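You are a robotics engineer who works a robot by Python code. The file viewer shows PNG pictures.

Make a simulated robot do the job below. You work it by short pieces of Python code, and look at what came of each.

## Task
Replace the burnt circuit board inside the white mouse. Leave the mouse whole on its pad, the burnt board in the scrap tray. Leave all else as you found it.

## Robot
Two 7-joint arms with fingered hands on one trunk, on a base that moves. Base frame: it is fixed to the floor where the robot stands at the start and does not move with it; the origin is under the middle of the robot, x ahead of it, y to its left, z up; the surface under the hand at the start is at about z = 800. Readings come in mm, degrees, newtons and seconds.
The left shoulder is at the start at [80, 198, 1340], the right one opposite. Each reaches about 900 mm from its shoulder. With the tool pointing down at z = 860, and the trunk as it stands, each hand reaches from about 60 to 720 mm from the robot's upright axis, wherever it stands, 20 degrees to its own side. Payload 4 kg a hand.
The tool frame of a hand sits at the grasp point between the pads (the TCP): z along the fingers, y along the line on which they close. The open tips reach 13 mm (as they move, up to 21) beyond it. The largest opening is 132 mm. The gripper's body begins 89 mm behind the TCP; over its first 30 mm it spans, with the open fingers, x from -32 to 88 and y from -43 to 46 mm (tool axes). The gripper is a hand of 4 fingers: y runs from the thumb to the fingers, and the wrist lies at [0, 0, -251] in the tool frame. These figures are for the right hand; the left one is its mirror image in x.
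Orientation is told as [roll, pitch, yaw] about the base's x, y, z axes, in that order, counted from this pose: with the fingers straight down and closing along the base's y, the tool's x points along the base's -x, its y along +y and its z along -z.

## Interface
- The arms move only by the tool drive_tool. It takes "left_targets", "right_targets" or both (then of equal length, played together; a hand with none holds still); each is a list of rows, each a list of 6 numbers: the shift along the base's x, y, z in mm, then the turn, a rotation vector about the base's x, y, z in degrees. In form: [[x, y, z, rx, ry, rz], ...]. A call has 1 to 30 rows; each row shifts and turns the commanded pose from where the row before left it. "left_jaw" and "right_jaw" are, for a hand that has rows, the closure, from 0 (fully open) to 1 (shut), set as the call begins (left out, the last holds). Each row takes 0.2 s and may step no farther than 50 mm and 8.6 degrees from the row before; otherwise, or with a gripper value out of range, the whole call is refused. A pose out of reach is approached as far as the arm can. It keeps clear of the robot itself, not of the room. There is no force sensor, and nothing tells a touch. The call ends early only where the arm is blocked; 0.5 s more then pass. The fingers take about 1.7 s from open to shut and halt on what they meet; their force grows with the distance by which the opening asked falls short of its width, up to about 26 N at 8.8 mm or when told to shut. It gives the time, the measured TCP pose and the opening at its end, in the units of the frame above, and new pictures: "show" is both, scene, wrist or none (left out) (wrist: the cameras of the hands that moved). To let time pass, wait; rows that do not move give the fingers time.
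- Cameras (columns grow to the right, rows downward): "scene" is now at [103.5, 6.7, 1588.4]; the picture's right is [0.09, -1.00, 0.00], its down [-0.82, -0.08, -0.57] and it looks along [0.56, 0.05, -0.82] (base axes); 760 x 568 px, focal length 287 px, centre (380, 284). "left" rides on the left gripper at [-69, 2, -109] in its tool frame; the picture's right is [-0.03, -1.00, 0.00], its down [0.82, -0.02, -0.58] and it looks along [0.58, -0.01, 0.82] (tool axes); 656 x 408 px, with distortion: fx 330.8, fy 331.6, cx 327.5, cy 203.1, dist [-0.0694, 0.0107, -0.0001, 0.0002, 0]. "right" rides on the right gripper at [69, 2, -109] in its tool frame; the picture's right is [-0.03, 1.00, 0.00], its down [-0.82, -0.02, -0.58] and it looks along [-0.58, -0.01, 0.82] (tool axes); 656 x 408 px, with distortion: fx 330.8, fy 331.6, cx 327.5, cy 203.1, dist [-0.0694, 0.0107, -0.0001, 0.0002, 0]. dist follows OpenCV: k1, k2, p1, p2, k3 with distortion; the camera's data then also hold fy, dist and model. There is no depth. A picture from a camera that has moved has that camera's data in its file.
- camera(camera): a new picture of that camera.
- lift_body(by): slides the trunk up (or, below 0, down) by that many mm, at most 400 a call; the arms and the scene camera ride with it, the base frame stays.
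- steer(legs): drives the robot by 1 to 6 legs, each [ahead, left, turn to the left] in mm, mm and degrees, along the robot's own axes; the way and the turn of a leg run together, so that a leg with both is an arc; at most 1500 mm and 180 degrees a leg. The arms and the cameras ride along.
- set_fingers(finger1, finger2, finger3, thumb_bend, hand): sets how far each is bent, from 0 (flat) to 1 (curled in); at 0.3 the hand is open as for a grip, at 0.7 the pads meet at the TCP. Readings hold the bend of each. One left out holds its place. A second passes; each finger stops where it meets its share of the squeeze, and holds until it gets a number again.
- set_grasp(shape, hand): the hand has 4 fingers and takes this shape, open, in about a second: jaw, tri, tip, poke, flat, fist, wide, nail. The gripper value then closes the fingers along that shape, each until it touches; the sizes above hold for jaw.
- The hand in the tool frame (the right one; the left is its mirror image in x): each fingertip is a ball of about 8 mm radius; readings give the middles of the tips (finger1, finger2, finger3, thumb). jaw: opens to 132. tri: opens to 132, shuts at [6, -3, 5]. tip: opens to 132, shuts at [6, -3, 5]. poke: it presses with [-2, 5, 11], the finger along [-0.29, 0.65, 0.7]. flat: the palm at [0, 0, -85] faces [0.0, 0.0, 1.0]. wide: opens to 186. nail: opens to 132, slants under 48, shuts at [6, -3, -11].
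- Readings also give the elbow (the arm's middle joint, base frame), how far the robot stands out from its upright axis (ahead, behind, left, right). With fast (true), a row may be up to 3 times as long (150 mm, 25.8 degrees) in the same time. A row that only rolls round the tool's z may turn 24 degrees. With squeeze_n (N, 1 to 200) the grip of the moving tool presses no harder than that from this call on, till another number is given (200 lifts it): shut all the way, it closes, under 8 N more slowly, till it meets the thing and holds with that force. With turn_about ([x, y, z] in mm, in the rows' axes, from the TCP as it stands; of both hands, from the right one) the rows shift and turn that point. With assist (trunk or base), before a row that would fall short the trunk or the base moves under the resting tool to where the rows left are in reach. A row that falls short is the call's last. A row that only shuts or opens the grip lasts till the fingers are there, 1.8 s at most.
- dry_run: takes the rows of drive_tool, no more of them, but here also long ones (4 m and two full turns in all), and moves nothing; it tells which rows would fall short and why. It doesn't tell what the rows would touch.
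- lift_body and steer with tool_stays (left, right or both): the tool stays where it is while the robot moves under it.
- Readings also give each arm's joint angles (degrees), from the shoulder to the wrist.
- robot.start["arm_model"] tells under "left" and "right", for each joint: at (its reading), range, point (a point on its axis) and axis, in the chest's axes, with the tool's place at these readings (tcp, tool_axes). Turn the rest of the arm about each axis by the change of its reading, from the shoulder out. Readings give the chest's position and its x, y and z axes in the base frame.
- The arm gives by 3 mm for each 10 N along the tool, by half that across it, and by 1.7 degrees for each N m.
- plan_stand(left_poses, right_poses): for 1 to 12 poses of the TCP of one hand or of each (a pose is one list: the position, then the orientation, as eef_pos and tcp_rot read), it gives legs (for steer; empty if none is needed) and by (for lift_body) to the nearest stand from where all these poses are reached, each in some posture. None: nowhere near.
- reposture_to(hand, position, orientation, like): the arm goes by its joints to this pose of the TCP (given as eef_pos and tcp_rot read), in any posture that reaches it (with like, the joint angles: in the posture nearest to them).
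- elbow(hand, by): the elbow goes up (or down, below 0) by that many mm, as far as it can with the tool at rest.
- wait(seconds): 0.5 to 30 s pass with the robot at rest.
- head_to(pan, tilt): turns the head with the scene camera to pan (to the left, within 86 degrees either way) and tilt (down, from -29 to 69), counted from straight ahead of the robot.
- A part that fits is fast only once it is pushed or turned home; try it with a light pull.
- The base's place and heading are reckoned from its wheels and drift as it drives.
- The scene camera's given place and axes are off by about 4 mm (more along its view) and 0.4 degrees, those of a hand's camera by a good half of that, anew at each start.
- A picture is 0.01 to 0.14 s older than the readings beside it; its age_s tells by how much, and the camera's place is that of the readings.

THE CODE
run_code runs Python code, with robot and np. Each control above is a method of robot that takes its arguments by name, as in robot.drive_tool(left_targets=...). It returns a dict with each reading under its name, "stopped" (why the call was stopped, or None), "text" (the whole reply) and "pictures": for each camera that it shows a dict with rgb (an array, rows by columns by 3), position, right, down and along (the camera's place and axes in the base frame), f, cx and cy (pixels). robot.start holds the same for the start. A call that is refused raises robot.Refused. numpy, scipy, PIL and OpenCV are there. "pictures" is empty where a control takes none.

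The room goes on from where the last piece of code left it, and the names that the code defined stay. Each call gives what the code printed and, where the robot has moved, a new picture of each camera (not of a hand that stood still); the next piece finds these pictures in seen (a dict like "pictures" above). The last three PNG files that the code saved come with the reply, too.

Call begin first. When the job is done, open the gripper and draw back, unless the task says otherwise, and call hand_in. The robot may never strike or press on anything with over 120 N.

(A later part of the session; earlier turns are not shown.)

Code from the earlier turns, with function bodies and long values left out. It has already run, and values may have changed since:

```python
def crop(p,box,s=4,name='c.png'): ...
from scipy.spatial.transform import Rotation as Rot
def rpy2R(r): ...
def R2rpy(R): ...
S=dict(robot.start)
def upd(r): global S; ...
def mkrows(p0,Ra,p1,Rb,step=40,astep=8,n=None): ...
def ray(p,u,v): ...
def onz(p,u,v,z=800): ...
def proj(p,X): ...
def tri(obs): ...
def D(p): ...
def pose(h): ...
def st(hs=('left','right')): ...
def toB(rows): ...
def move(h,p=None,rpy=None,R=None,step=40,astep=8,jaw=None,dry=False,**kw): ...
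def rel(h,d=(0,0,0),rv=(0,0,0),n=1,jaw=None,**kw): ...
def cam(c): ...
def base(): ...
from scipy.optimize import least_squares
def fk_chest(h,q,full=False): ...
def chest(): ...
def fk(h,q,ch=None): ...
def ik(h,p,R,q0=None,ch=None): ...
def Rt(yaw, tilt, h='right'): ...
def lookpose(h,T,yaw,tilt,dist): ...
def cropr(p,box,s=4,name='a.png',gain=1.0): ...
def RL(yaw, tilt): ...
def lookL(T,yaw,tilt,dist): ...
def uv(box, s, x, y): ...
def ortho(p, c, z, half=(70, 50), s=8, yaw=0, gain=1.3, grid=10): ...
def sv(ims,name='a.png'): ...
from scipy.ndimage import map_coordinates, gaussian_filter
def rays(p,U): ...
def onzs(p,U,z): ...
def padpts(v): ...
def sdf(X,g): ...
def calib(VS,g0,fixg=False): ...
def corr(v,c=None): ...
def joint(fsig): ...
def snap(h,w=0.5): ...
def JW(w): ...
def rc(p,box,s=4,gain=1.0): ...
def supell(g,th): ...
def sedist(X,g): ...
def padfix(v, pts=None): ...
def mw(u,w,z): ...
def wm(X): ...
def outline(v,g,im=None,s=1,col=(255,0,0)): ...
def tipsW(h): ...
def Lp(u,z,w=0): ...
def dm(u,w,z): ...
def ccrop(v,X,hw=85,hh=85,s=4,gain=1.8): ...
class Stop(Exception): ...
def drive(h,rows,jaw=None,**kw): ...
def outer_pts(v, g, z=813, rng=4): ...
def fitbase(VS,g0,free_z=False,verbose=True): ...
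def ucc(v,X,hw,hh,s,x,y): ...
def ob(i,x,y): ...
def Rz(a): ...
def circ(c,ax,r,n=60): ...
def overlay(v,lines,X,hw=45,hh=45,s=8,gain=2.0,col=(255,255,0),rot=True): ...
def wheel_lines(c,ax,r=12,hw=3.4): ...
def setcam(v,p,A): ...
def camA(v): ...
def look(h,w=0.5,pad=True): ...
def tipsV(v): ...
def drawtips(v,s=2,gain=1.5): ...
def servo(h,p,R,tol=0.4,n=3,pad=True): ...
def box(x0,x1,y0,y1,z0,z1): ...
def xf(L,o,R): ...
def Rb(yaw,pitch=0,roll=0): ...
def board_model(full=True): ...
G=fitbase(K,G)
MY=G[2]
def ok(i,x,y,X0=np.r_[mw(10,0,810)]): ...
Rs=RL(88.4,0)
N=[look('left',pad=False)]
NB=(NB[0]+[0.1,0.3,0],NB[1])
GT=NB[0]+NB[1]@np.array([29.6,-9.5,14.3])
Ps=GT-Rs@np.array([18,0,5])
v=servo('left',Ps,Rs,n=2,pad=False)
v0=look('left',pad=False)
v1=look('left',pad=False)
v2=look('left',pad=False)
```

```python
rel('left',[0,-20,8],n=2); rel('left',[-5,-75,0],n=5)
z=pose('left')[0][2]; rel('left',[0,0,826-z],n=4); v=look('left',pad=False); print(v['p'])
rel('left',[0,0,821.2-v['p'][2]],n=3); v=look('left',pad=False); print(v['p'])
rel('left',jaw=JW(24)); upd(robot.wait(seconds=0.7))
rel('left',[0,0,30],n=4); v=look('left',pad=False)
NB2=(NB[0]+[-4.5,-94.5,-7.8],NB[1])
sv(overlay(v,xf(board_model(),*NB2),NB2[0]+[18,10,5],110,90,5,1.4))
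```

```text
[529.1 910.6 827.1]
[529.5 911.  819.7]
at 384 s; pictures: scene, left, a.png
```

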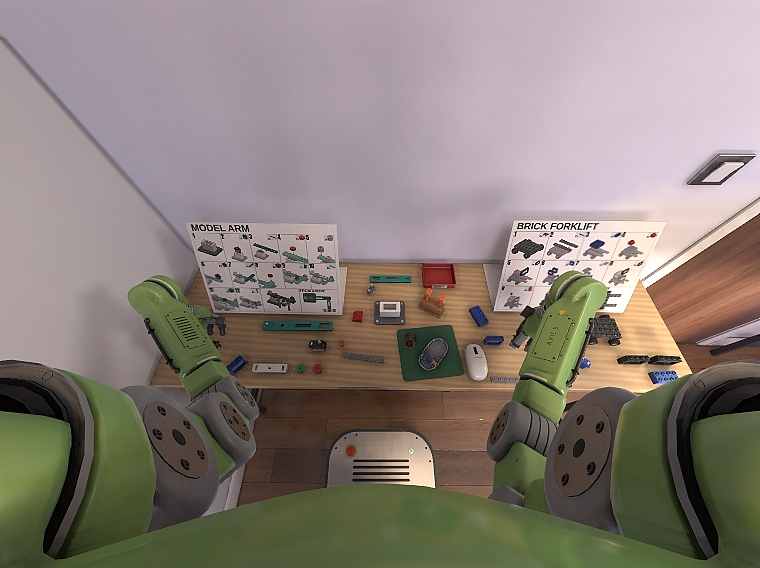

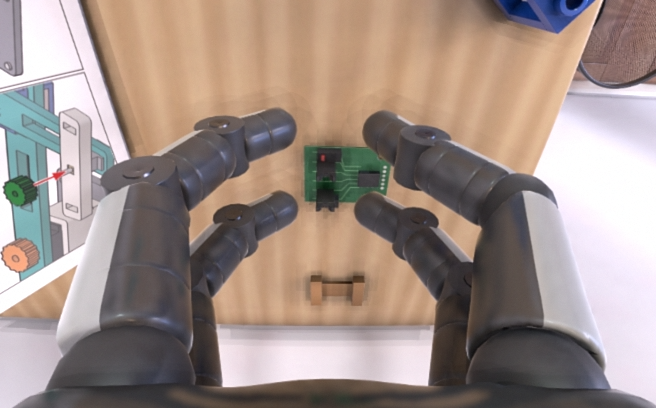

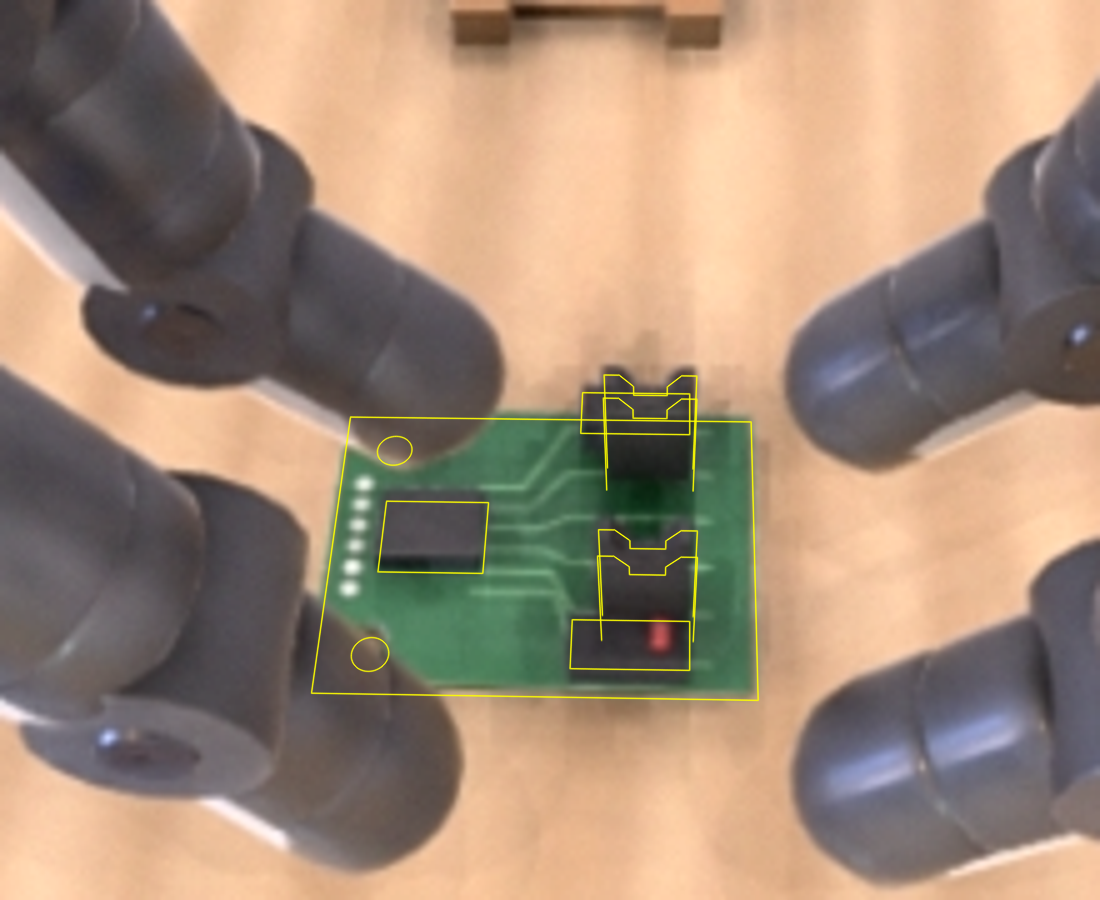

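```python
def board_samples(front=True,xmax=20):
    Pn=[]
    for y in np.linspace(-16.5,16.5,18): Pn.append(((-5.7,y,0),(-1,0,0),0))
    for s in (1,-1):
        for x in np.linspace(-4.5,xmax,14): Pn.append(((x,s*17.7,0),(0,s,0),1))
        for t in np.linspace(0,2*np.pi,12,endpoint=False): Pn.append(((2*np.cos(t),s*13.0+2*np.sin(t),0),(-np.cos(t),-np.sin(t),0),2))
    if front:
        for y in np.linspace(-5.5,5.5,8): Pn.append(((41.3,y,0),(1,0,0),3))
    return np.array([p[0] for p in Pn]),np.array([p[1] for p in Pn],float),np.array([p[2] for p in Pn])
def board_edges(v,o,R,rng,**kw):
    Pm,Nm,kind=board_samples(**kw); im=v['rgb'].astype(float); Gm=(im[...,1]-im[...,0])/(im.sum(2)/3+15); out=[]
    for p,n,k in zip(Pm,Nm,kind):
        r=min(rng,1.5) if k==2 else rng
        s=np.arange(-r,r+.01,0.05); U=proj(v,o+(p+s[:,None]*n)@R.T)
        if U.min()<1 or U[:,0].max()>654 or U[:,1].max()>406: continue
        g=gaussian_filter(map_coordinates(Gm,U[:,::-1].T,order=1),3); d=np.gradient(g); j=np.argmin(d)
        if j<3 or j>len(s)-4 or g[:j].max()-g[j:].min()<0.15: continue
        out.append((p,n,U[j],k))
    return out
def fitboard(VS,o,R,sig=(5,5,0.5,0.3,0.3,5),verbose=True,**kw):
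    sig=np.array(sig,float); x=np.zeros(6)
    def T(x): return o+x[:3],R@Rot.from_rotvec(x[3:],degrees=True).as_matrix()
    for rng in (3,1.5,1.0):
        E=[board_edges(v,*T(x),rng,**kw) for v in VS]
        def f(x):
            oo,RR=T(x); r=[]
            for v,e in zip(VS,E):
                if not e: continue
                p=np.array([a[0] for a in e]); n=np.array([a[1] for a in e]); U=np.array([a[2] for a in e])
                U0=proj(v,oo+p@RR.T); t=np.cross(n,[0,0,1]); tt=proj(v,oo+(p+0.1*t)@RR.T)-U0; tt/=np.linalg.norm(tt,axis=1)[:,None]
                r.append(((U-U0)[:,0]*tt[:,1]-(U-U0)[:,1]*tt[:,0])/0.8)
            return np.r_[np.concatenate(r),x/sig]
        s=least_squares(f,x,loss='soft_l1',f_scale=0.7); x=s.x
    oo,RR=T(x)
    if verbose: print('board',np.round(oo,2).tolist(),np.round(Rot.from_matrix(RR).as_euler('xyz',degrees=True),2).tolist(),'n',len(s.fun)-6,'med px',round(0.8*float(np.median(np.abs(s.fun[:-6]))),2))
    return oo,RR
NB2=(np.array([501.9,939.8,801.9]),NB[1]); vs=[v]
Rg=RL(-1.6,0)
rel('left',[0,0,25],n=2,jaw=JW(36))
move('left',[545,940,870],R=Rg,step=15)
v=look('left',pad=False); vs.append(v)
for x in vs: fitboard([x],*NB2)
NB2=fitboard(vs,*NB2); print(S['stands out'])
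sv(overlay(v,xf(board_model(),*NB2),NB2[0]+[18,0,5],60,60,7,1.4))
```

```text
board [501.64, 940.44, 800.97] [-0.15, -0.0, -1.51] n 40 med px 0.25
board [501.73, 939.72, 799.78] [-0.01, -0.03, -2.22] n 78 med px 0.21
board [501.58, 939.8, 801.2] [-0.16, 0.01, -1.84] n 118 med px 0.44
[479.0, 275.0, 585.0, 470.0]
at 389 s; pictures: scene, left, a.png
```

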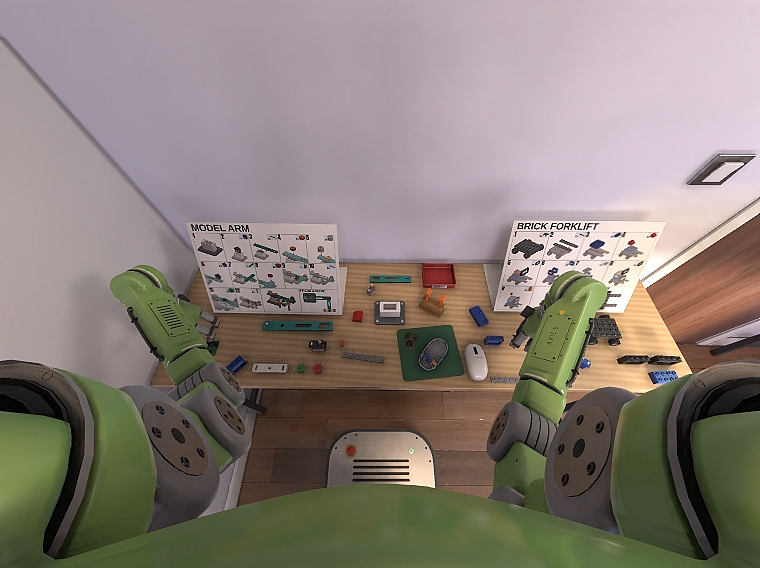

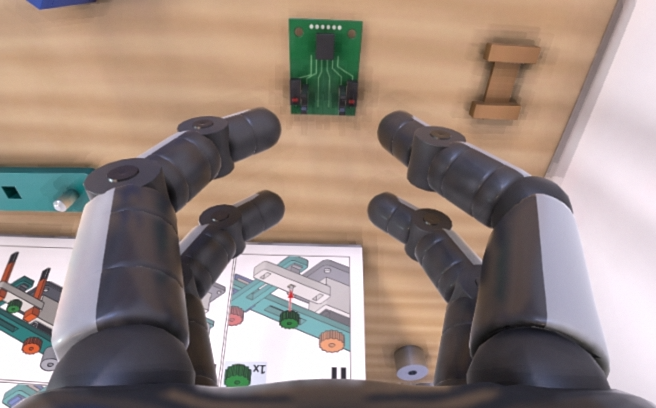

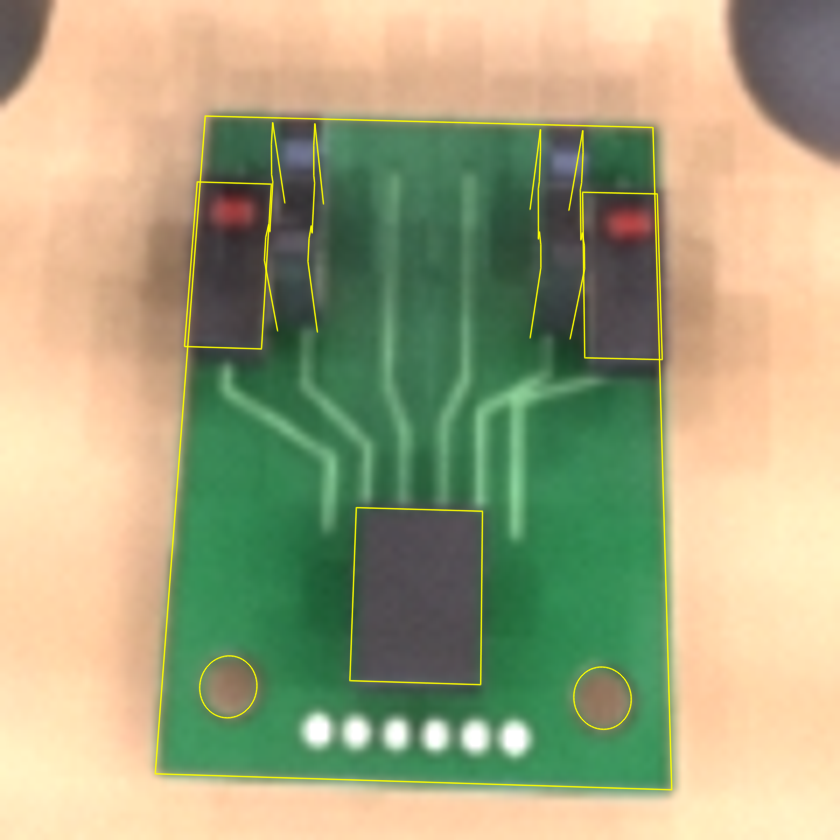

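```python
NB2=(np.array([501.6,939.8,801.4]),Rb(-1.9)); Rg=RL(-1.9,0)
GT=NB2[0]+NB2[1]@np.array([29.6,0,16.6]); Pg=GT-Rg@np.array([-18,0,5]); print(Pg)
v=servo('left',Pg+[0,0,15],Rg,n=1,pad=False)
v=servo('left',Pg+[0,0,0.3],Rg,n=2,pad=False)
o,R=fitboard([v],*NB2,sig=(5,5,0.05,0.1,0.1,5)); print((tipsV(v)[[0,3]]-o)@R)
sv(overlay(v,xf(board_model(),o,R)+[circ(X,X-v['position'],8) for X in tipsV(v)],GT-[8,0,5],100,80,6,1.4))
```

```text
[549.2 938.2 823. ]
  err [4.35, -2.12, -30.35] [0.07, -0.28, -0.42] 0
  err [-1.0, -0.31, -14.41] [0.17, 0.18, 0.14] 0
  err [0.03, -0.65, -0.18] [-0.2, 0.03, 0.08] 0
board [502.69, 940.35, 801.37] [-0.0, 0.02, -2.13] n 78 med px 0.29
[[ 29.2 -26.2  17.8]
 [ 29.4  25.7  17.6]]
at 394 s; pictures: scene, left, a.png
```

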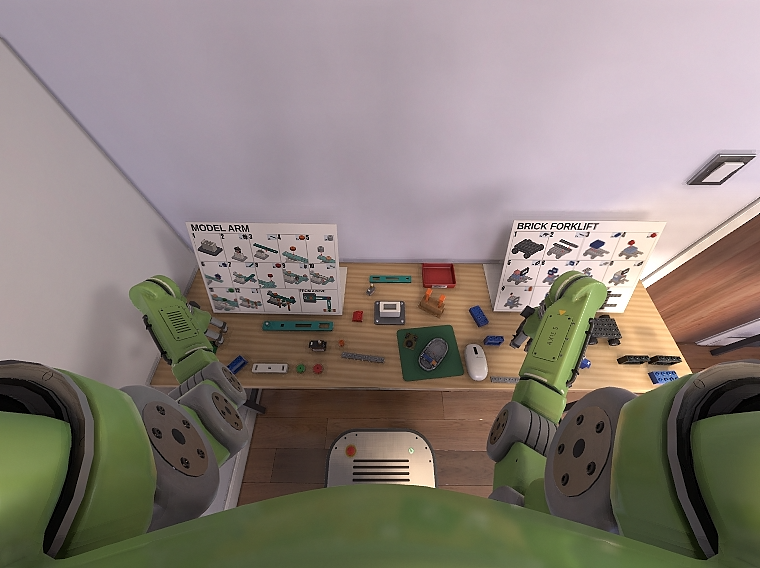

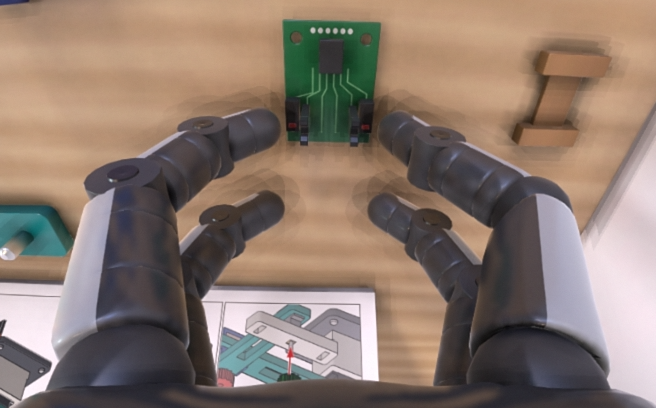

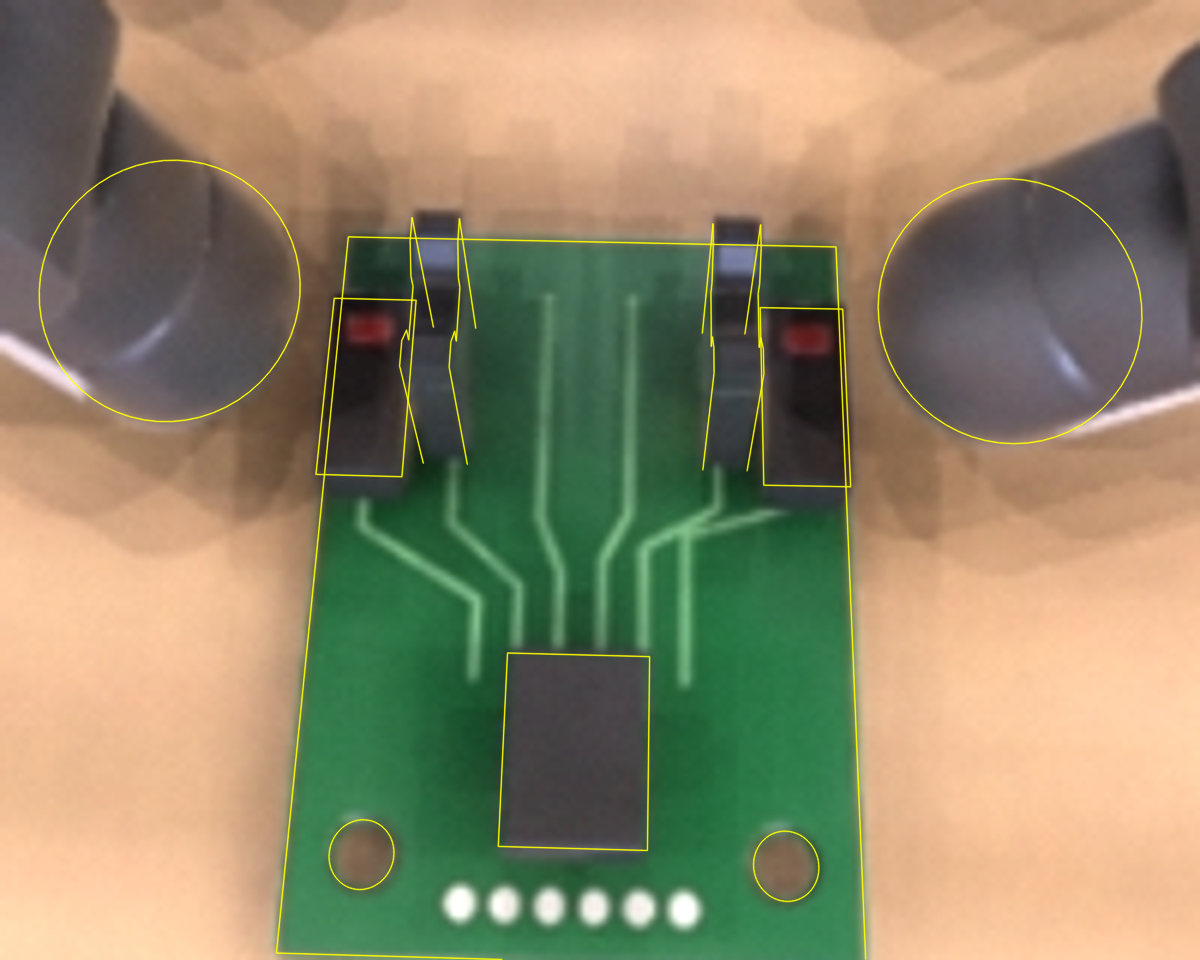

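```python
rel('left',[0.4,0,-1.0]); vpre=look('left',pad=False)
o,R=fitboard([vpre],*NB2,sig=(5,5,0.05,0.1,0.1,5)); print((tipsV(vpre)[[0,3]]-o)@R)
rel('left',jaw=1,squeeze_n=6); upd(robot.wait(seconds=1)); v0=look('left',pad=False); print(S['left_fingertips'])
o0,R0_=fitboard([v0],o,R,sig=(5,5,0.05,0.1,0.1,5))
rel('left',[0,0,10],n=4); v1=look('left',pad=False)
def inhand(v,o,R): return v['R'].T@(o-v['p']), v['R'].T@R
def outhand(v,H): return v['p']+v['R']@H[0], v['R']@H[1]
H0=inhand(v0,o0,R0_); print(H0[0])
o1,R1=fitboard([v1],*outhand(v1,H0),sig=(5,5,2,3,3,5)); H1=inhand(v1,o1,R1); print(H1[0])
sv([overlay(x,xf(board_model(),*outhand(x,H0)),outhand(x,H0)[0]+[20,0,5],70,80,5,1.4) for x in (v0,v1)])
```

```text
board [501.63, 940.23, 801.36] [-0.0, 0.03, -1.96] n 78 med px 0.39
[[ 29.  -25.8  16.6]
 [ 29.4  26.1  16.4]]
[[-17.8, 18.5, 5.6], [18.0, 7.4, 5.4], [17.7, -3.4, 4.8], [-17.3, -15.7, 5.3]]
board [501.46, 939.35, 801.35] [-0.01, 0.01, -1.77] n 78 med px 0.3
[-47.    0.8  21.7]
board [501.71, 938.6, 809.27] [0.61, -3.21, -1.92] n 78 med px 0.15
[-46.4   0.9  23.6]
at 399 s; pictures: scene, left, a.png
```

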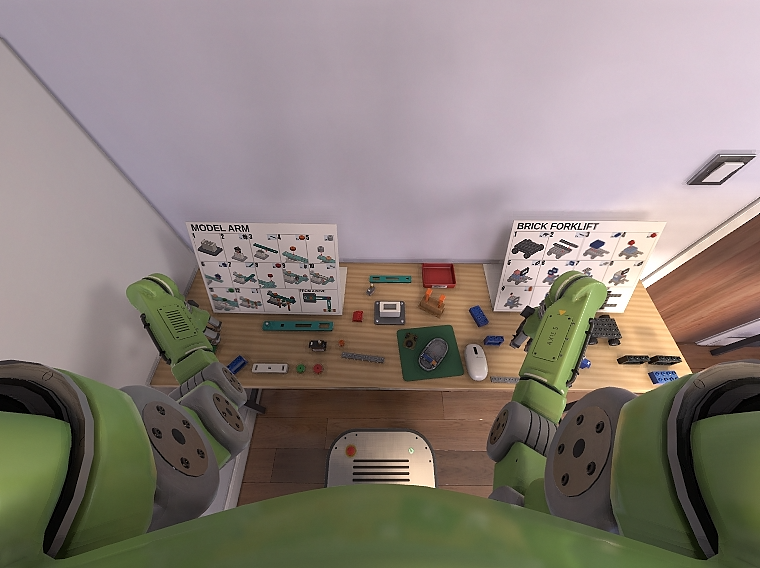

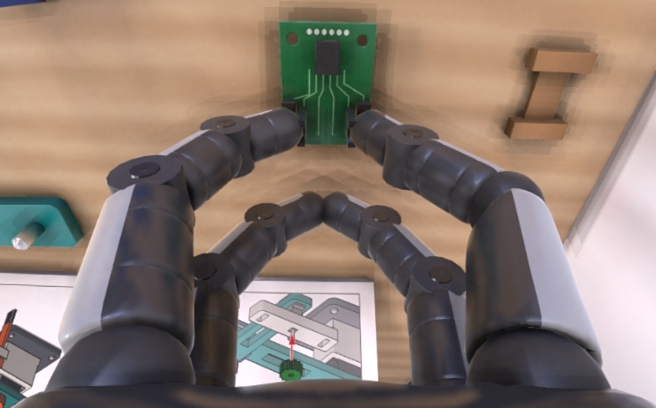

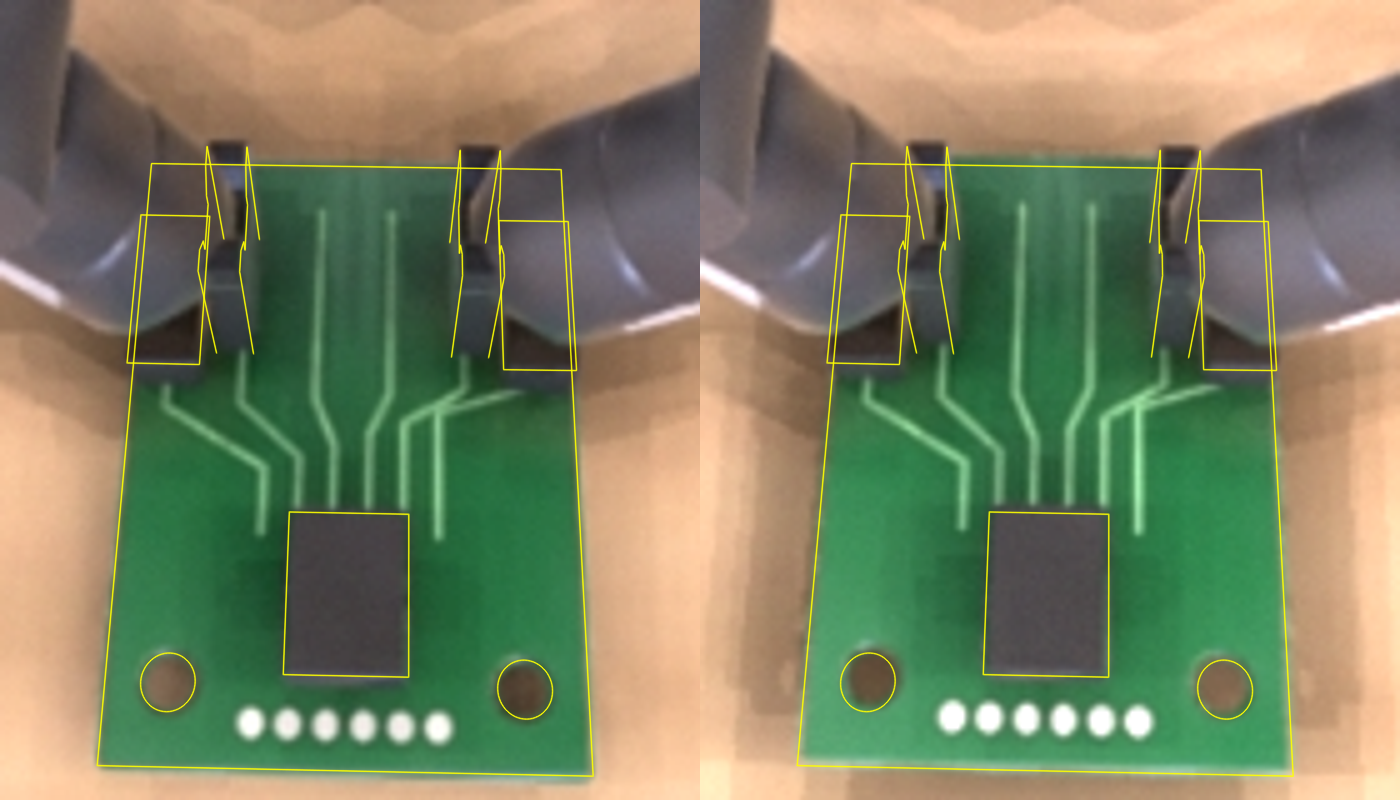

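```python
rel('left',[-10,-10,70],n=4)
move('left',[520,650,910],R=RL(-10,0),step=25)
move('left',[520,330,915],R=RL(-30,0),step=25)
Rh=RL(MY,0)
def tool_for(H,o,R):
    Rt_=R@H[1].T; return o-Rt_@H[0],Rt_
Hm=((H0[0]+H1[0])/2,Rot.from_matrix([H0[1],H1[1]]).mean().as_matrix())
Pt=mw(-2,0,832)-Rh@Hm[0]
move('left',Pt+[0,0,25],R=Rh,step=20); move('left',Pt,R=Rh,step=10)
v=look('left'); print(v['npad'])
g=fitbase([v],G)
o,R=fitboard([v],*outhand(v,Hm),sig=(2,2,1,1,2,2)); print(wm(o),inhand(v,o,R)[0])
def pins(g,z=813.4):
    Rm=Rz(g[2]); return [np.r_[g[:2],0]+Rm@[-2.05,s*12.9,z] for s in (1,-1)]
def base_lines(g):
    gg=g.copy(); gg[6]=813
    L=[supell(gg,np.linspace(0,2*np.pi,120))]
    for X in pins(g): L+= [circ(X,[0,0,1],0.6),circ(X-[0,0,5.6],[0,0,1],2.7)]
    return L
sv(overlay(v,xf(board_model(False),o,R)+base_lines(g),o+R@[20,0,0],90,85,5,1.3))
```

```text
44
base [492.97, 264.16, -40.8, 813.0] n 44 med 0.13
board [491.44, 267.18, 831.59] [0.29, -2.82, -41.91] n 78 med px 0.41
[ -2.8   0.8 831.6] [-46.    0.7  22.3]
at 410 s; pictures: scene, left, a.png
```

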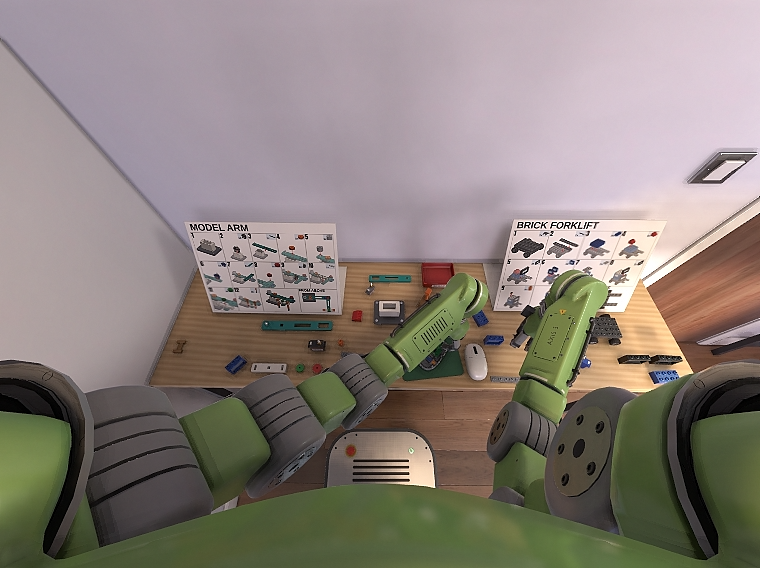

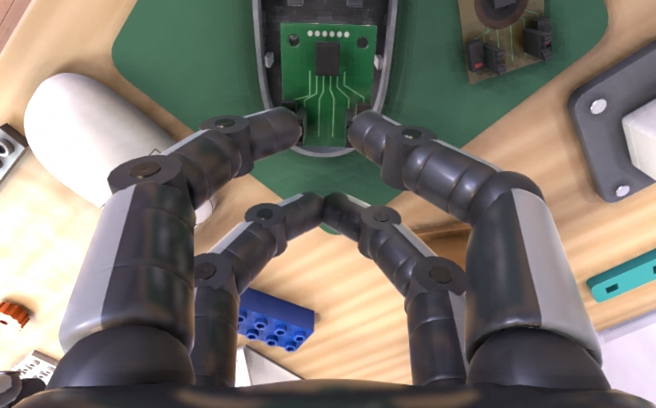

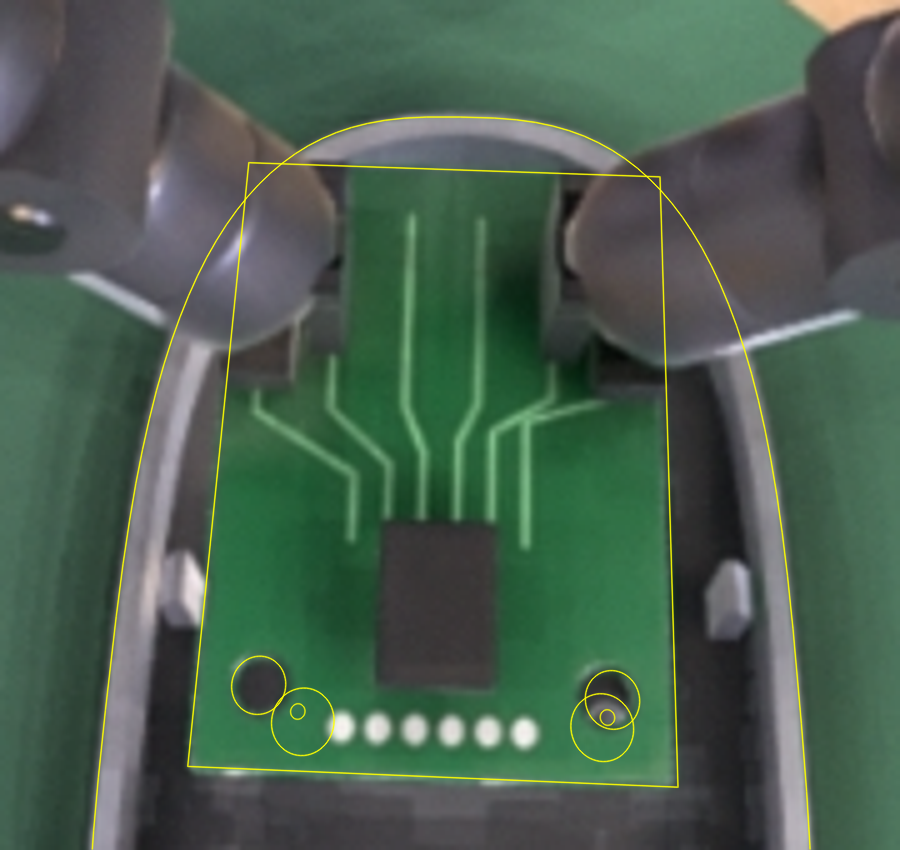

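```python
def hp(v):
    g=np.log(v['rgb'].astype(float).mean(2)+10); return gaussian_filter(g,0.7)
oref,Rref=fitboard([vpre],*NB2,sig=(5,5,0.05,0.1,0.1,5))
gx,gy=np.meshgrid(np.arange(-4.9,39.5,0.25),np.arange(-16.5,16.6,0.25),indexing='ij')
mask=~((gx>-1.3)&(gx<13.2)&(np.abs(gy)<5.9))&~((gx>20.5)&(np.abs(gy)>5.8))&(np.hypot(gx,np.abs(gy)-13)>2.9)
GP=np.stack([gx,gy,0*gx],-1).reshape(-1,3)
def tex(v,o,R,im=None):
    im=hp(v) if im is None else im
    t=map_coordinates(im,proj(v,o+GP@R.T)[:,::-1].T,order=1,mode='nearest').reshape(gx.shape)
    m=mask.astype(float); return ((t-gaussian_filter(t*m,8)/(gaussian_filter(m,8)+1e-6)))[mask]
TREF=tex(vpre,oref,Rref); PV=np.array([29.6,0,16.5])
def trackboard(v,o,R,sig=(0.5,1,0.5,1,6,1.5),verbose=True):
    im=hp(v); sig=np.array(sig,float)
    def T(x):
        RR=R@Rot.from_rotvec(x[3:],degrees=True).as_matrix(); return o+R@PV+R@x[:3]-RR@PV,RR
    def f(x):
        t=tex(v,*T(x),im); return np.r_[(t/t.std()-TREF/TREF.std())/3,x/sig]
    best=min([np.array([0,dy,0,0,p,0.]) for p in np.arange(-8,8.1,1.5) for dy in (-0.7,0,0.7)],key=lambda x:(f(x)**2).sum())
    s=least_squares(f,best,diff_step=None,x_scale=1.0,jac=lambda x:np.stack([(f(x+e*0.03)-f(x-e*0.03))/0.06 for e in np.eye(6)],1))
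    oo,RR=T(s.x); t=tex(v,oo,RR,im)
    if verbose: print('track',np.round(s.x,2).tolist(),'ncc',round(float(np.corrcoef(t,TREF)[0,1]),3))
    return oo,RR
for x in (v0,v1,v): trackboard(x,*outhand(x,H0))
def rep(v,H):
    g=fitbase([v],G,verbose=False); o,R=trackboard(v,*outhand(v,H))
    Rm=Rz(g[2]); rel_=Rm.T@(o-np.r_[g[:2],0]); e=Rot.from_matrix(Rm.T@R).as_euler('xyz',degrees=True)
    print('base',np.round(g[:3],2).tolist(),'board in base',np.round(rel_,2).tolist(),np.round(e,2).tolist())
    return g,o,R
g,o,R=rep(v,H0); H=inhand(v,o,R)
def goto_board(v,g,H,z,pitch=-1.0,du=0,dw=0,n=3):
    Rm=Rz(g[2]); p,Rt_=tool_for(H,np.r_[g[:2],0]+Rm@[-2.05+du,dw,z],Rb(g[2],pitch))
    d=p-v['p']; rv=Rot.from_matrix(Rt_@v['R'].T).as_rotvec(degrees=True); print('cmd',np.round(d,2).tolist(),np.round(rv,2).tolist())
    rel('left',d,rv,n=n)
goto_board(v,g,H,820,pitch=-2)
v=look('left'); g,o,R=rep(v,H0); H=inhand(v,o,R)
sv(overlay(v,xf(board_model(False),o,R)+base_lines(g),o+R@[20,0,0],90,85,6,1.5))
```

```text
board [501.63, 940.23, 801.36] [-0.0, 0.03, -1.96] n 78 med px 0.39
track [-0.1, 0.01, 0.3, -0.15, -0.04, -0.16] ncc 0.987
track [-0.03, -0.0, 0.21, -0.17, -1.64, -0.12] ncc 0.981
track [-0.0, -0.12, -0.15, 0.53, -4.21, -0.32] ncc 0.952
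track [-0.0, -0.12, -0.15, 0.53, -4.21, -0.32] ncc 0.952
base [492.97, 264.16, -40.8] board in base [-2.87, 1.39, 830.0] [0.42, -4.19, -0.37]
cmd [0.66, -1.82, -11.77] [1.12, 1.93, 0.35]
track [-0.01, -0.1, -0.18, 0.48, -4.4, -0.31] ncc 0.951
base [493.18, 265.35, -40.82] board in base [-1.12, 0.3, 818.5] [-0.11, -2.43, 0.21]
at 412 s; pictures: scene, left, a.png
```

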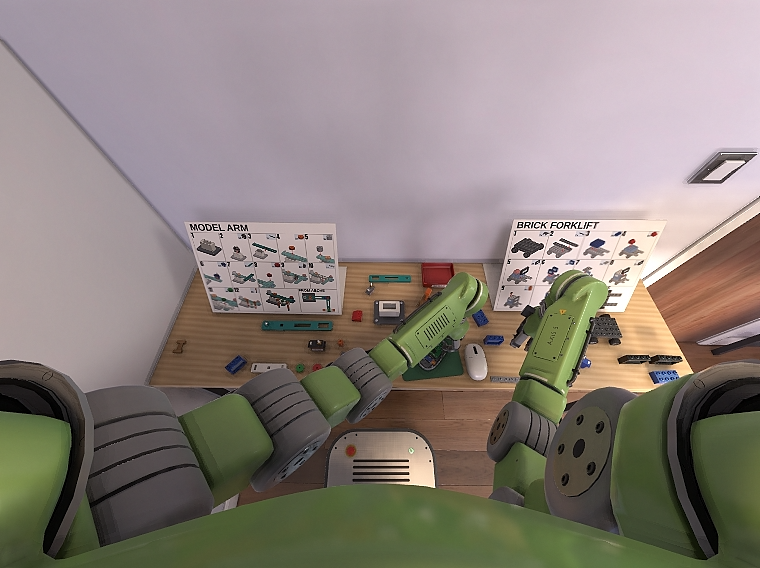

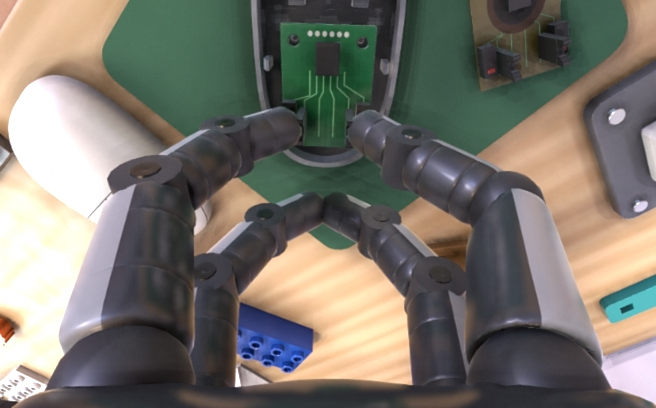

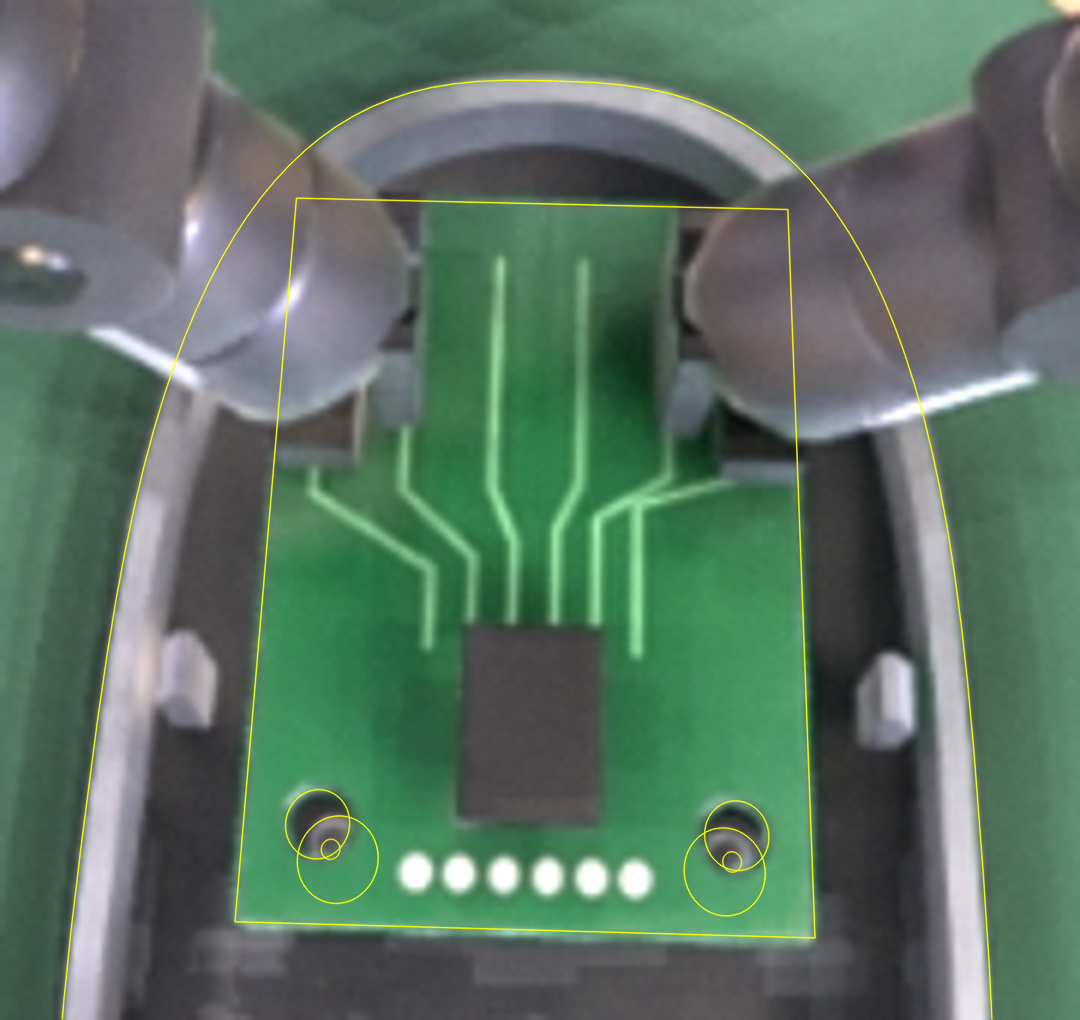

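```python
ims=[]
def holes_view(v,g,o,R): return overlay(v,xf(board_model(False),o,R)[1:]+base_lines(g)[1::2],o,60,18,10,1.8)
for z in (816.0,814.5):
    goto_board(v,g,H,z,pitch=-2,n=2)
    v=look('left'); g,o,R=rep(v,H0); H=inhand(v,o,R); ims.append(holes_view(v,g,o,R))
sv(np.vstack(ims))
```

```text
cmd [-0.91, 0.11, -2.85] [0.37, 0.26, -0.21]
track [-0.04, -0.1, -0.18, 0.5, -4.52, -0.31] ncc 0.953
base [493.05, 265.09, -41.04] board in base [-2.57, -0.12, 817.43] [0.26, -2.31, 0.34]
cmd [0.45, -0.47, -3.18] [0.0, 0.4, -0.35]
track [0.01, 0.33, -0.14, 0.1, -4.47, -0.13] ncc 0.957
base [493.24, 265.89, -41.04] board in base [-1.83, 0.83, 813.62] [-0.46, -1.76, 0.05]
at 414 s; pictures: scene, left, a.png
```

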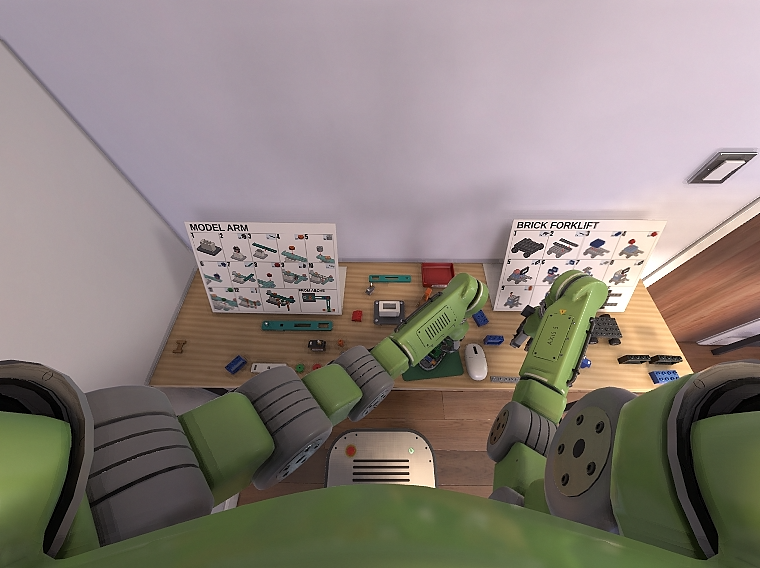

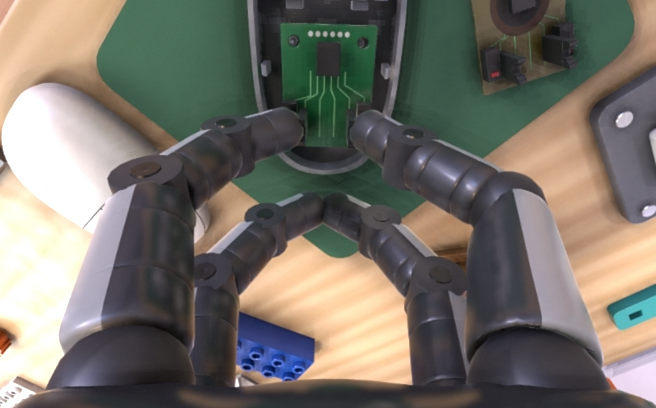

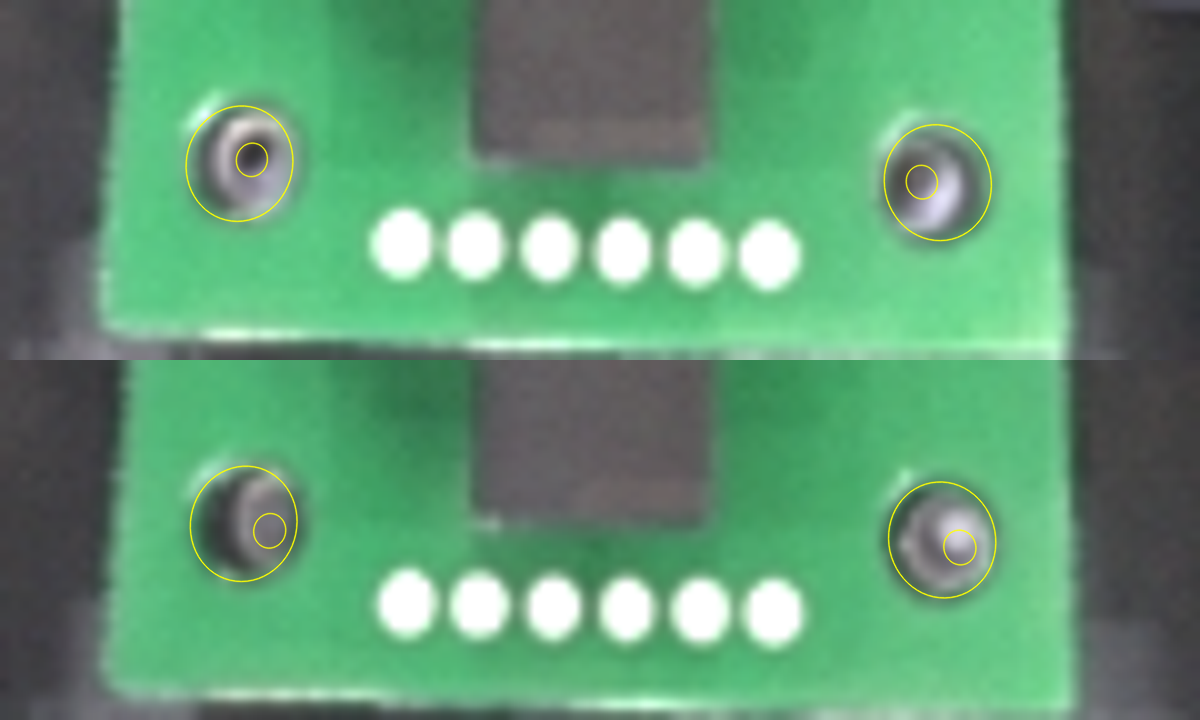

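```python
ims=[]
rel('left',dm(-0.1,-0.8,0)); 
for dz in (-1.8,-1.8,-1.2):
    rel('left',dm(0,0,dz),n=2)
    v=look('left'); g,o,R=rep(v,H0); H=inhand(v,o,R); ims.append(holes_view(v,g,o,R))
sv(np.vstack(ims))
```

```text
track [0.13, 0.27, -0.01, 0.14, -3.13, -0.04] ncc 0.966
base [493.11, 265.01, -41.05] board in base [-2.51, -0.66, 813.71] [-0.42, -0.38, 0.22]
track [-0.04, 0.27, 0.15, 0.04, 0.1, -0.06] ncc 0.97
base [492.03, 264.8, -41.11] board in base [-2.75, -0.62, 814.25] [-0.5, 2.84, 0.21]
track [-0.04, 0.25, 0.08, 0.1, 1.92, -0.06] ncc 0.963
base [491.71, 265.84, -41.15] board in base [-2.27, -0.67, 813.75] [-0.45, 4.69, 0.21]
at 419 s; pictures: scene, left, a.png
```

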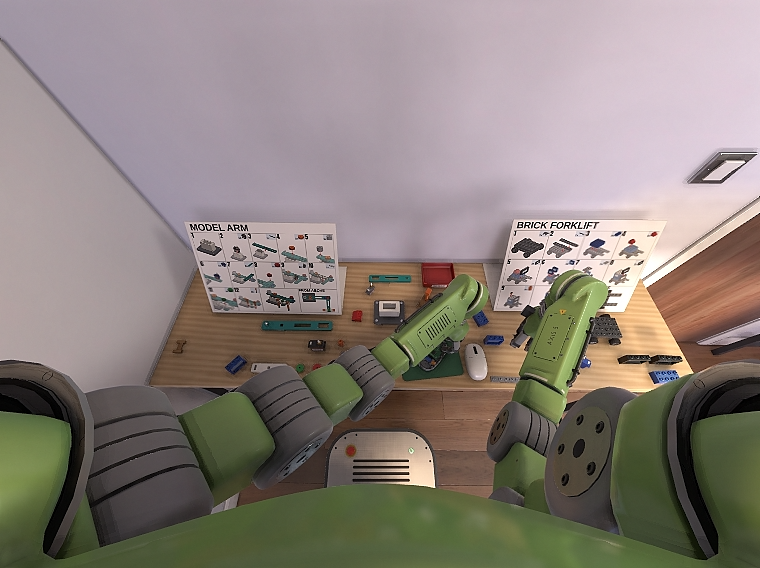

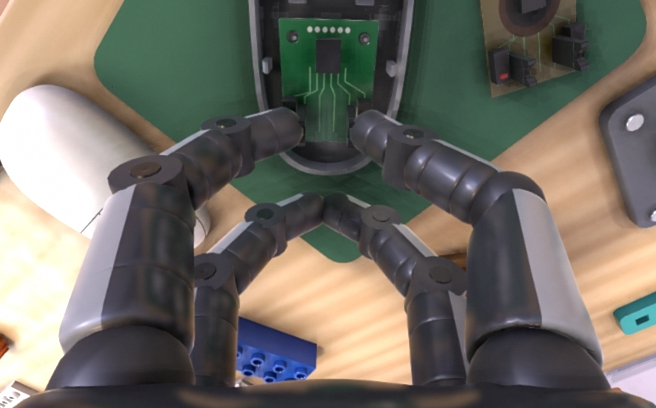

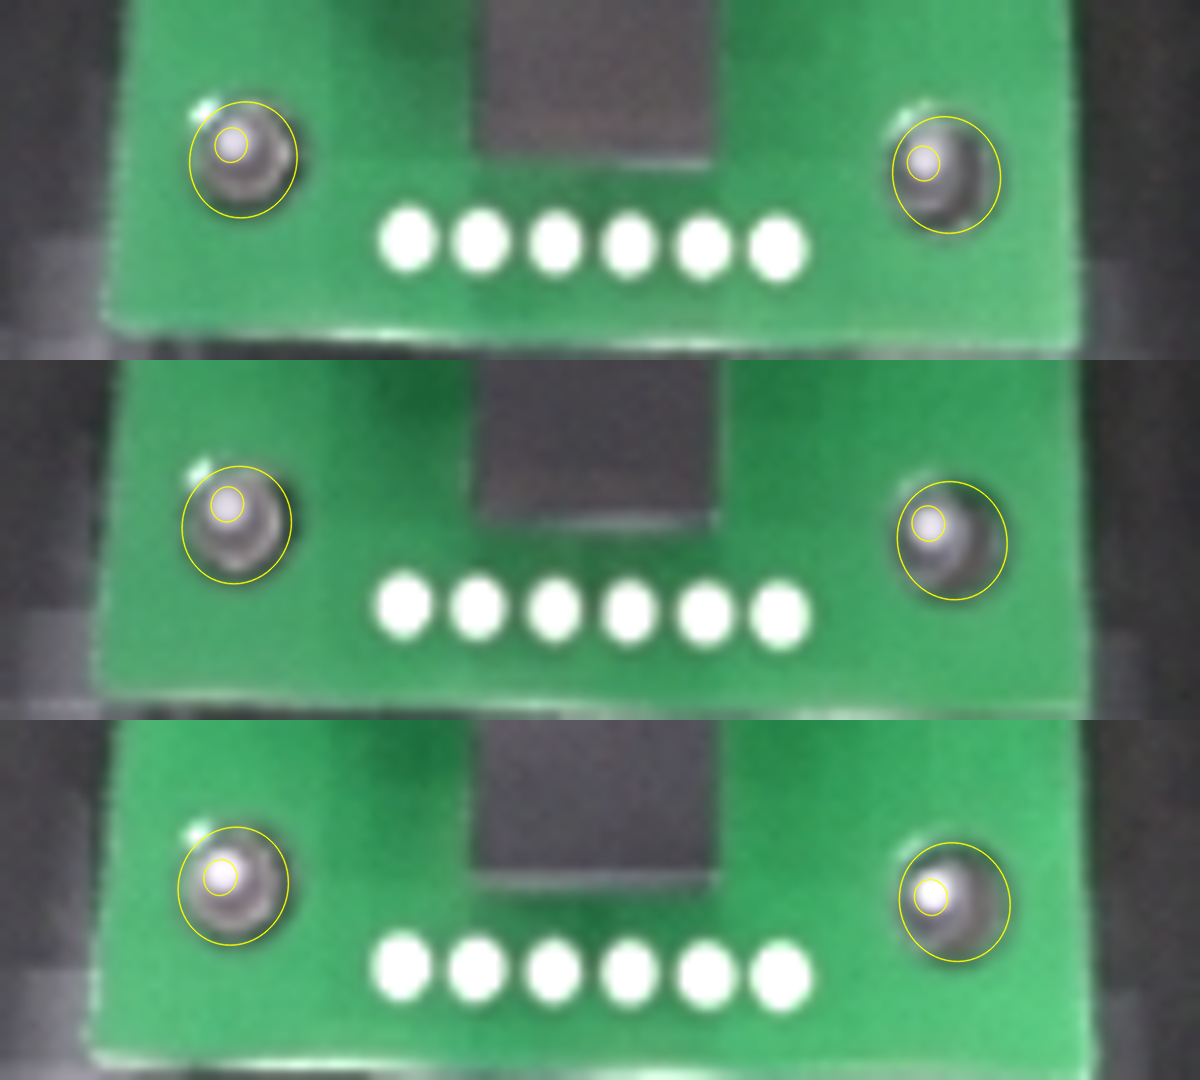

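```python
ims=[]
goto_board(v,g,H,815.6,pitch=0,n=4)
v=look('left'); g,o,R=rep(v,H0); H=inhand(v,o,R); ims.append(holes_view(v,g,o,R))
for i in range(2):
    b=Rz(g[2]).T@(o-np.r_[g[:2],0]); e=np.array([-2.05-b[0],-b[1]])
    if np.abs(e).max()<0.2: break
    rel('left',dm(e[0],e[1],0))
    v=look('left'); g,o,R=rep(v,H0); H=inhand(v,o,R); ims.append(holes_view(v,g,o,R))
sv(np.vstack(ims))
```

```text
cmd [-0.87, 1.18, 5.76] [-2.74, -3.83, -0.23]
track [-0.19, 0.26, -0.11, 0.02, -2.26, -0.12] ncc 0.966
base [491.31, 266.28, -41.34] board in base [-1.32, 0.38, 811.55] [-0.16, -4.14, 0.01]
track [-0.33, -0.01, -0.2, 1.15, -3.85, -0.65] ncc 0.947
base [491.29, 266.01, -41.27] board in base [-1.9, 0.07, 810.93] [1.09, -5.65, -0.56]
at 421 s; pictures: scene, left, a.png
```

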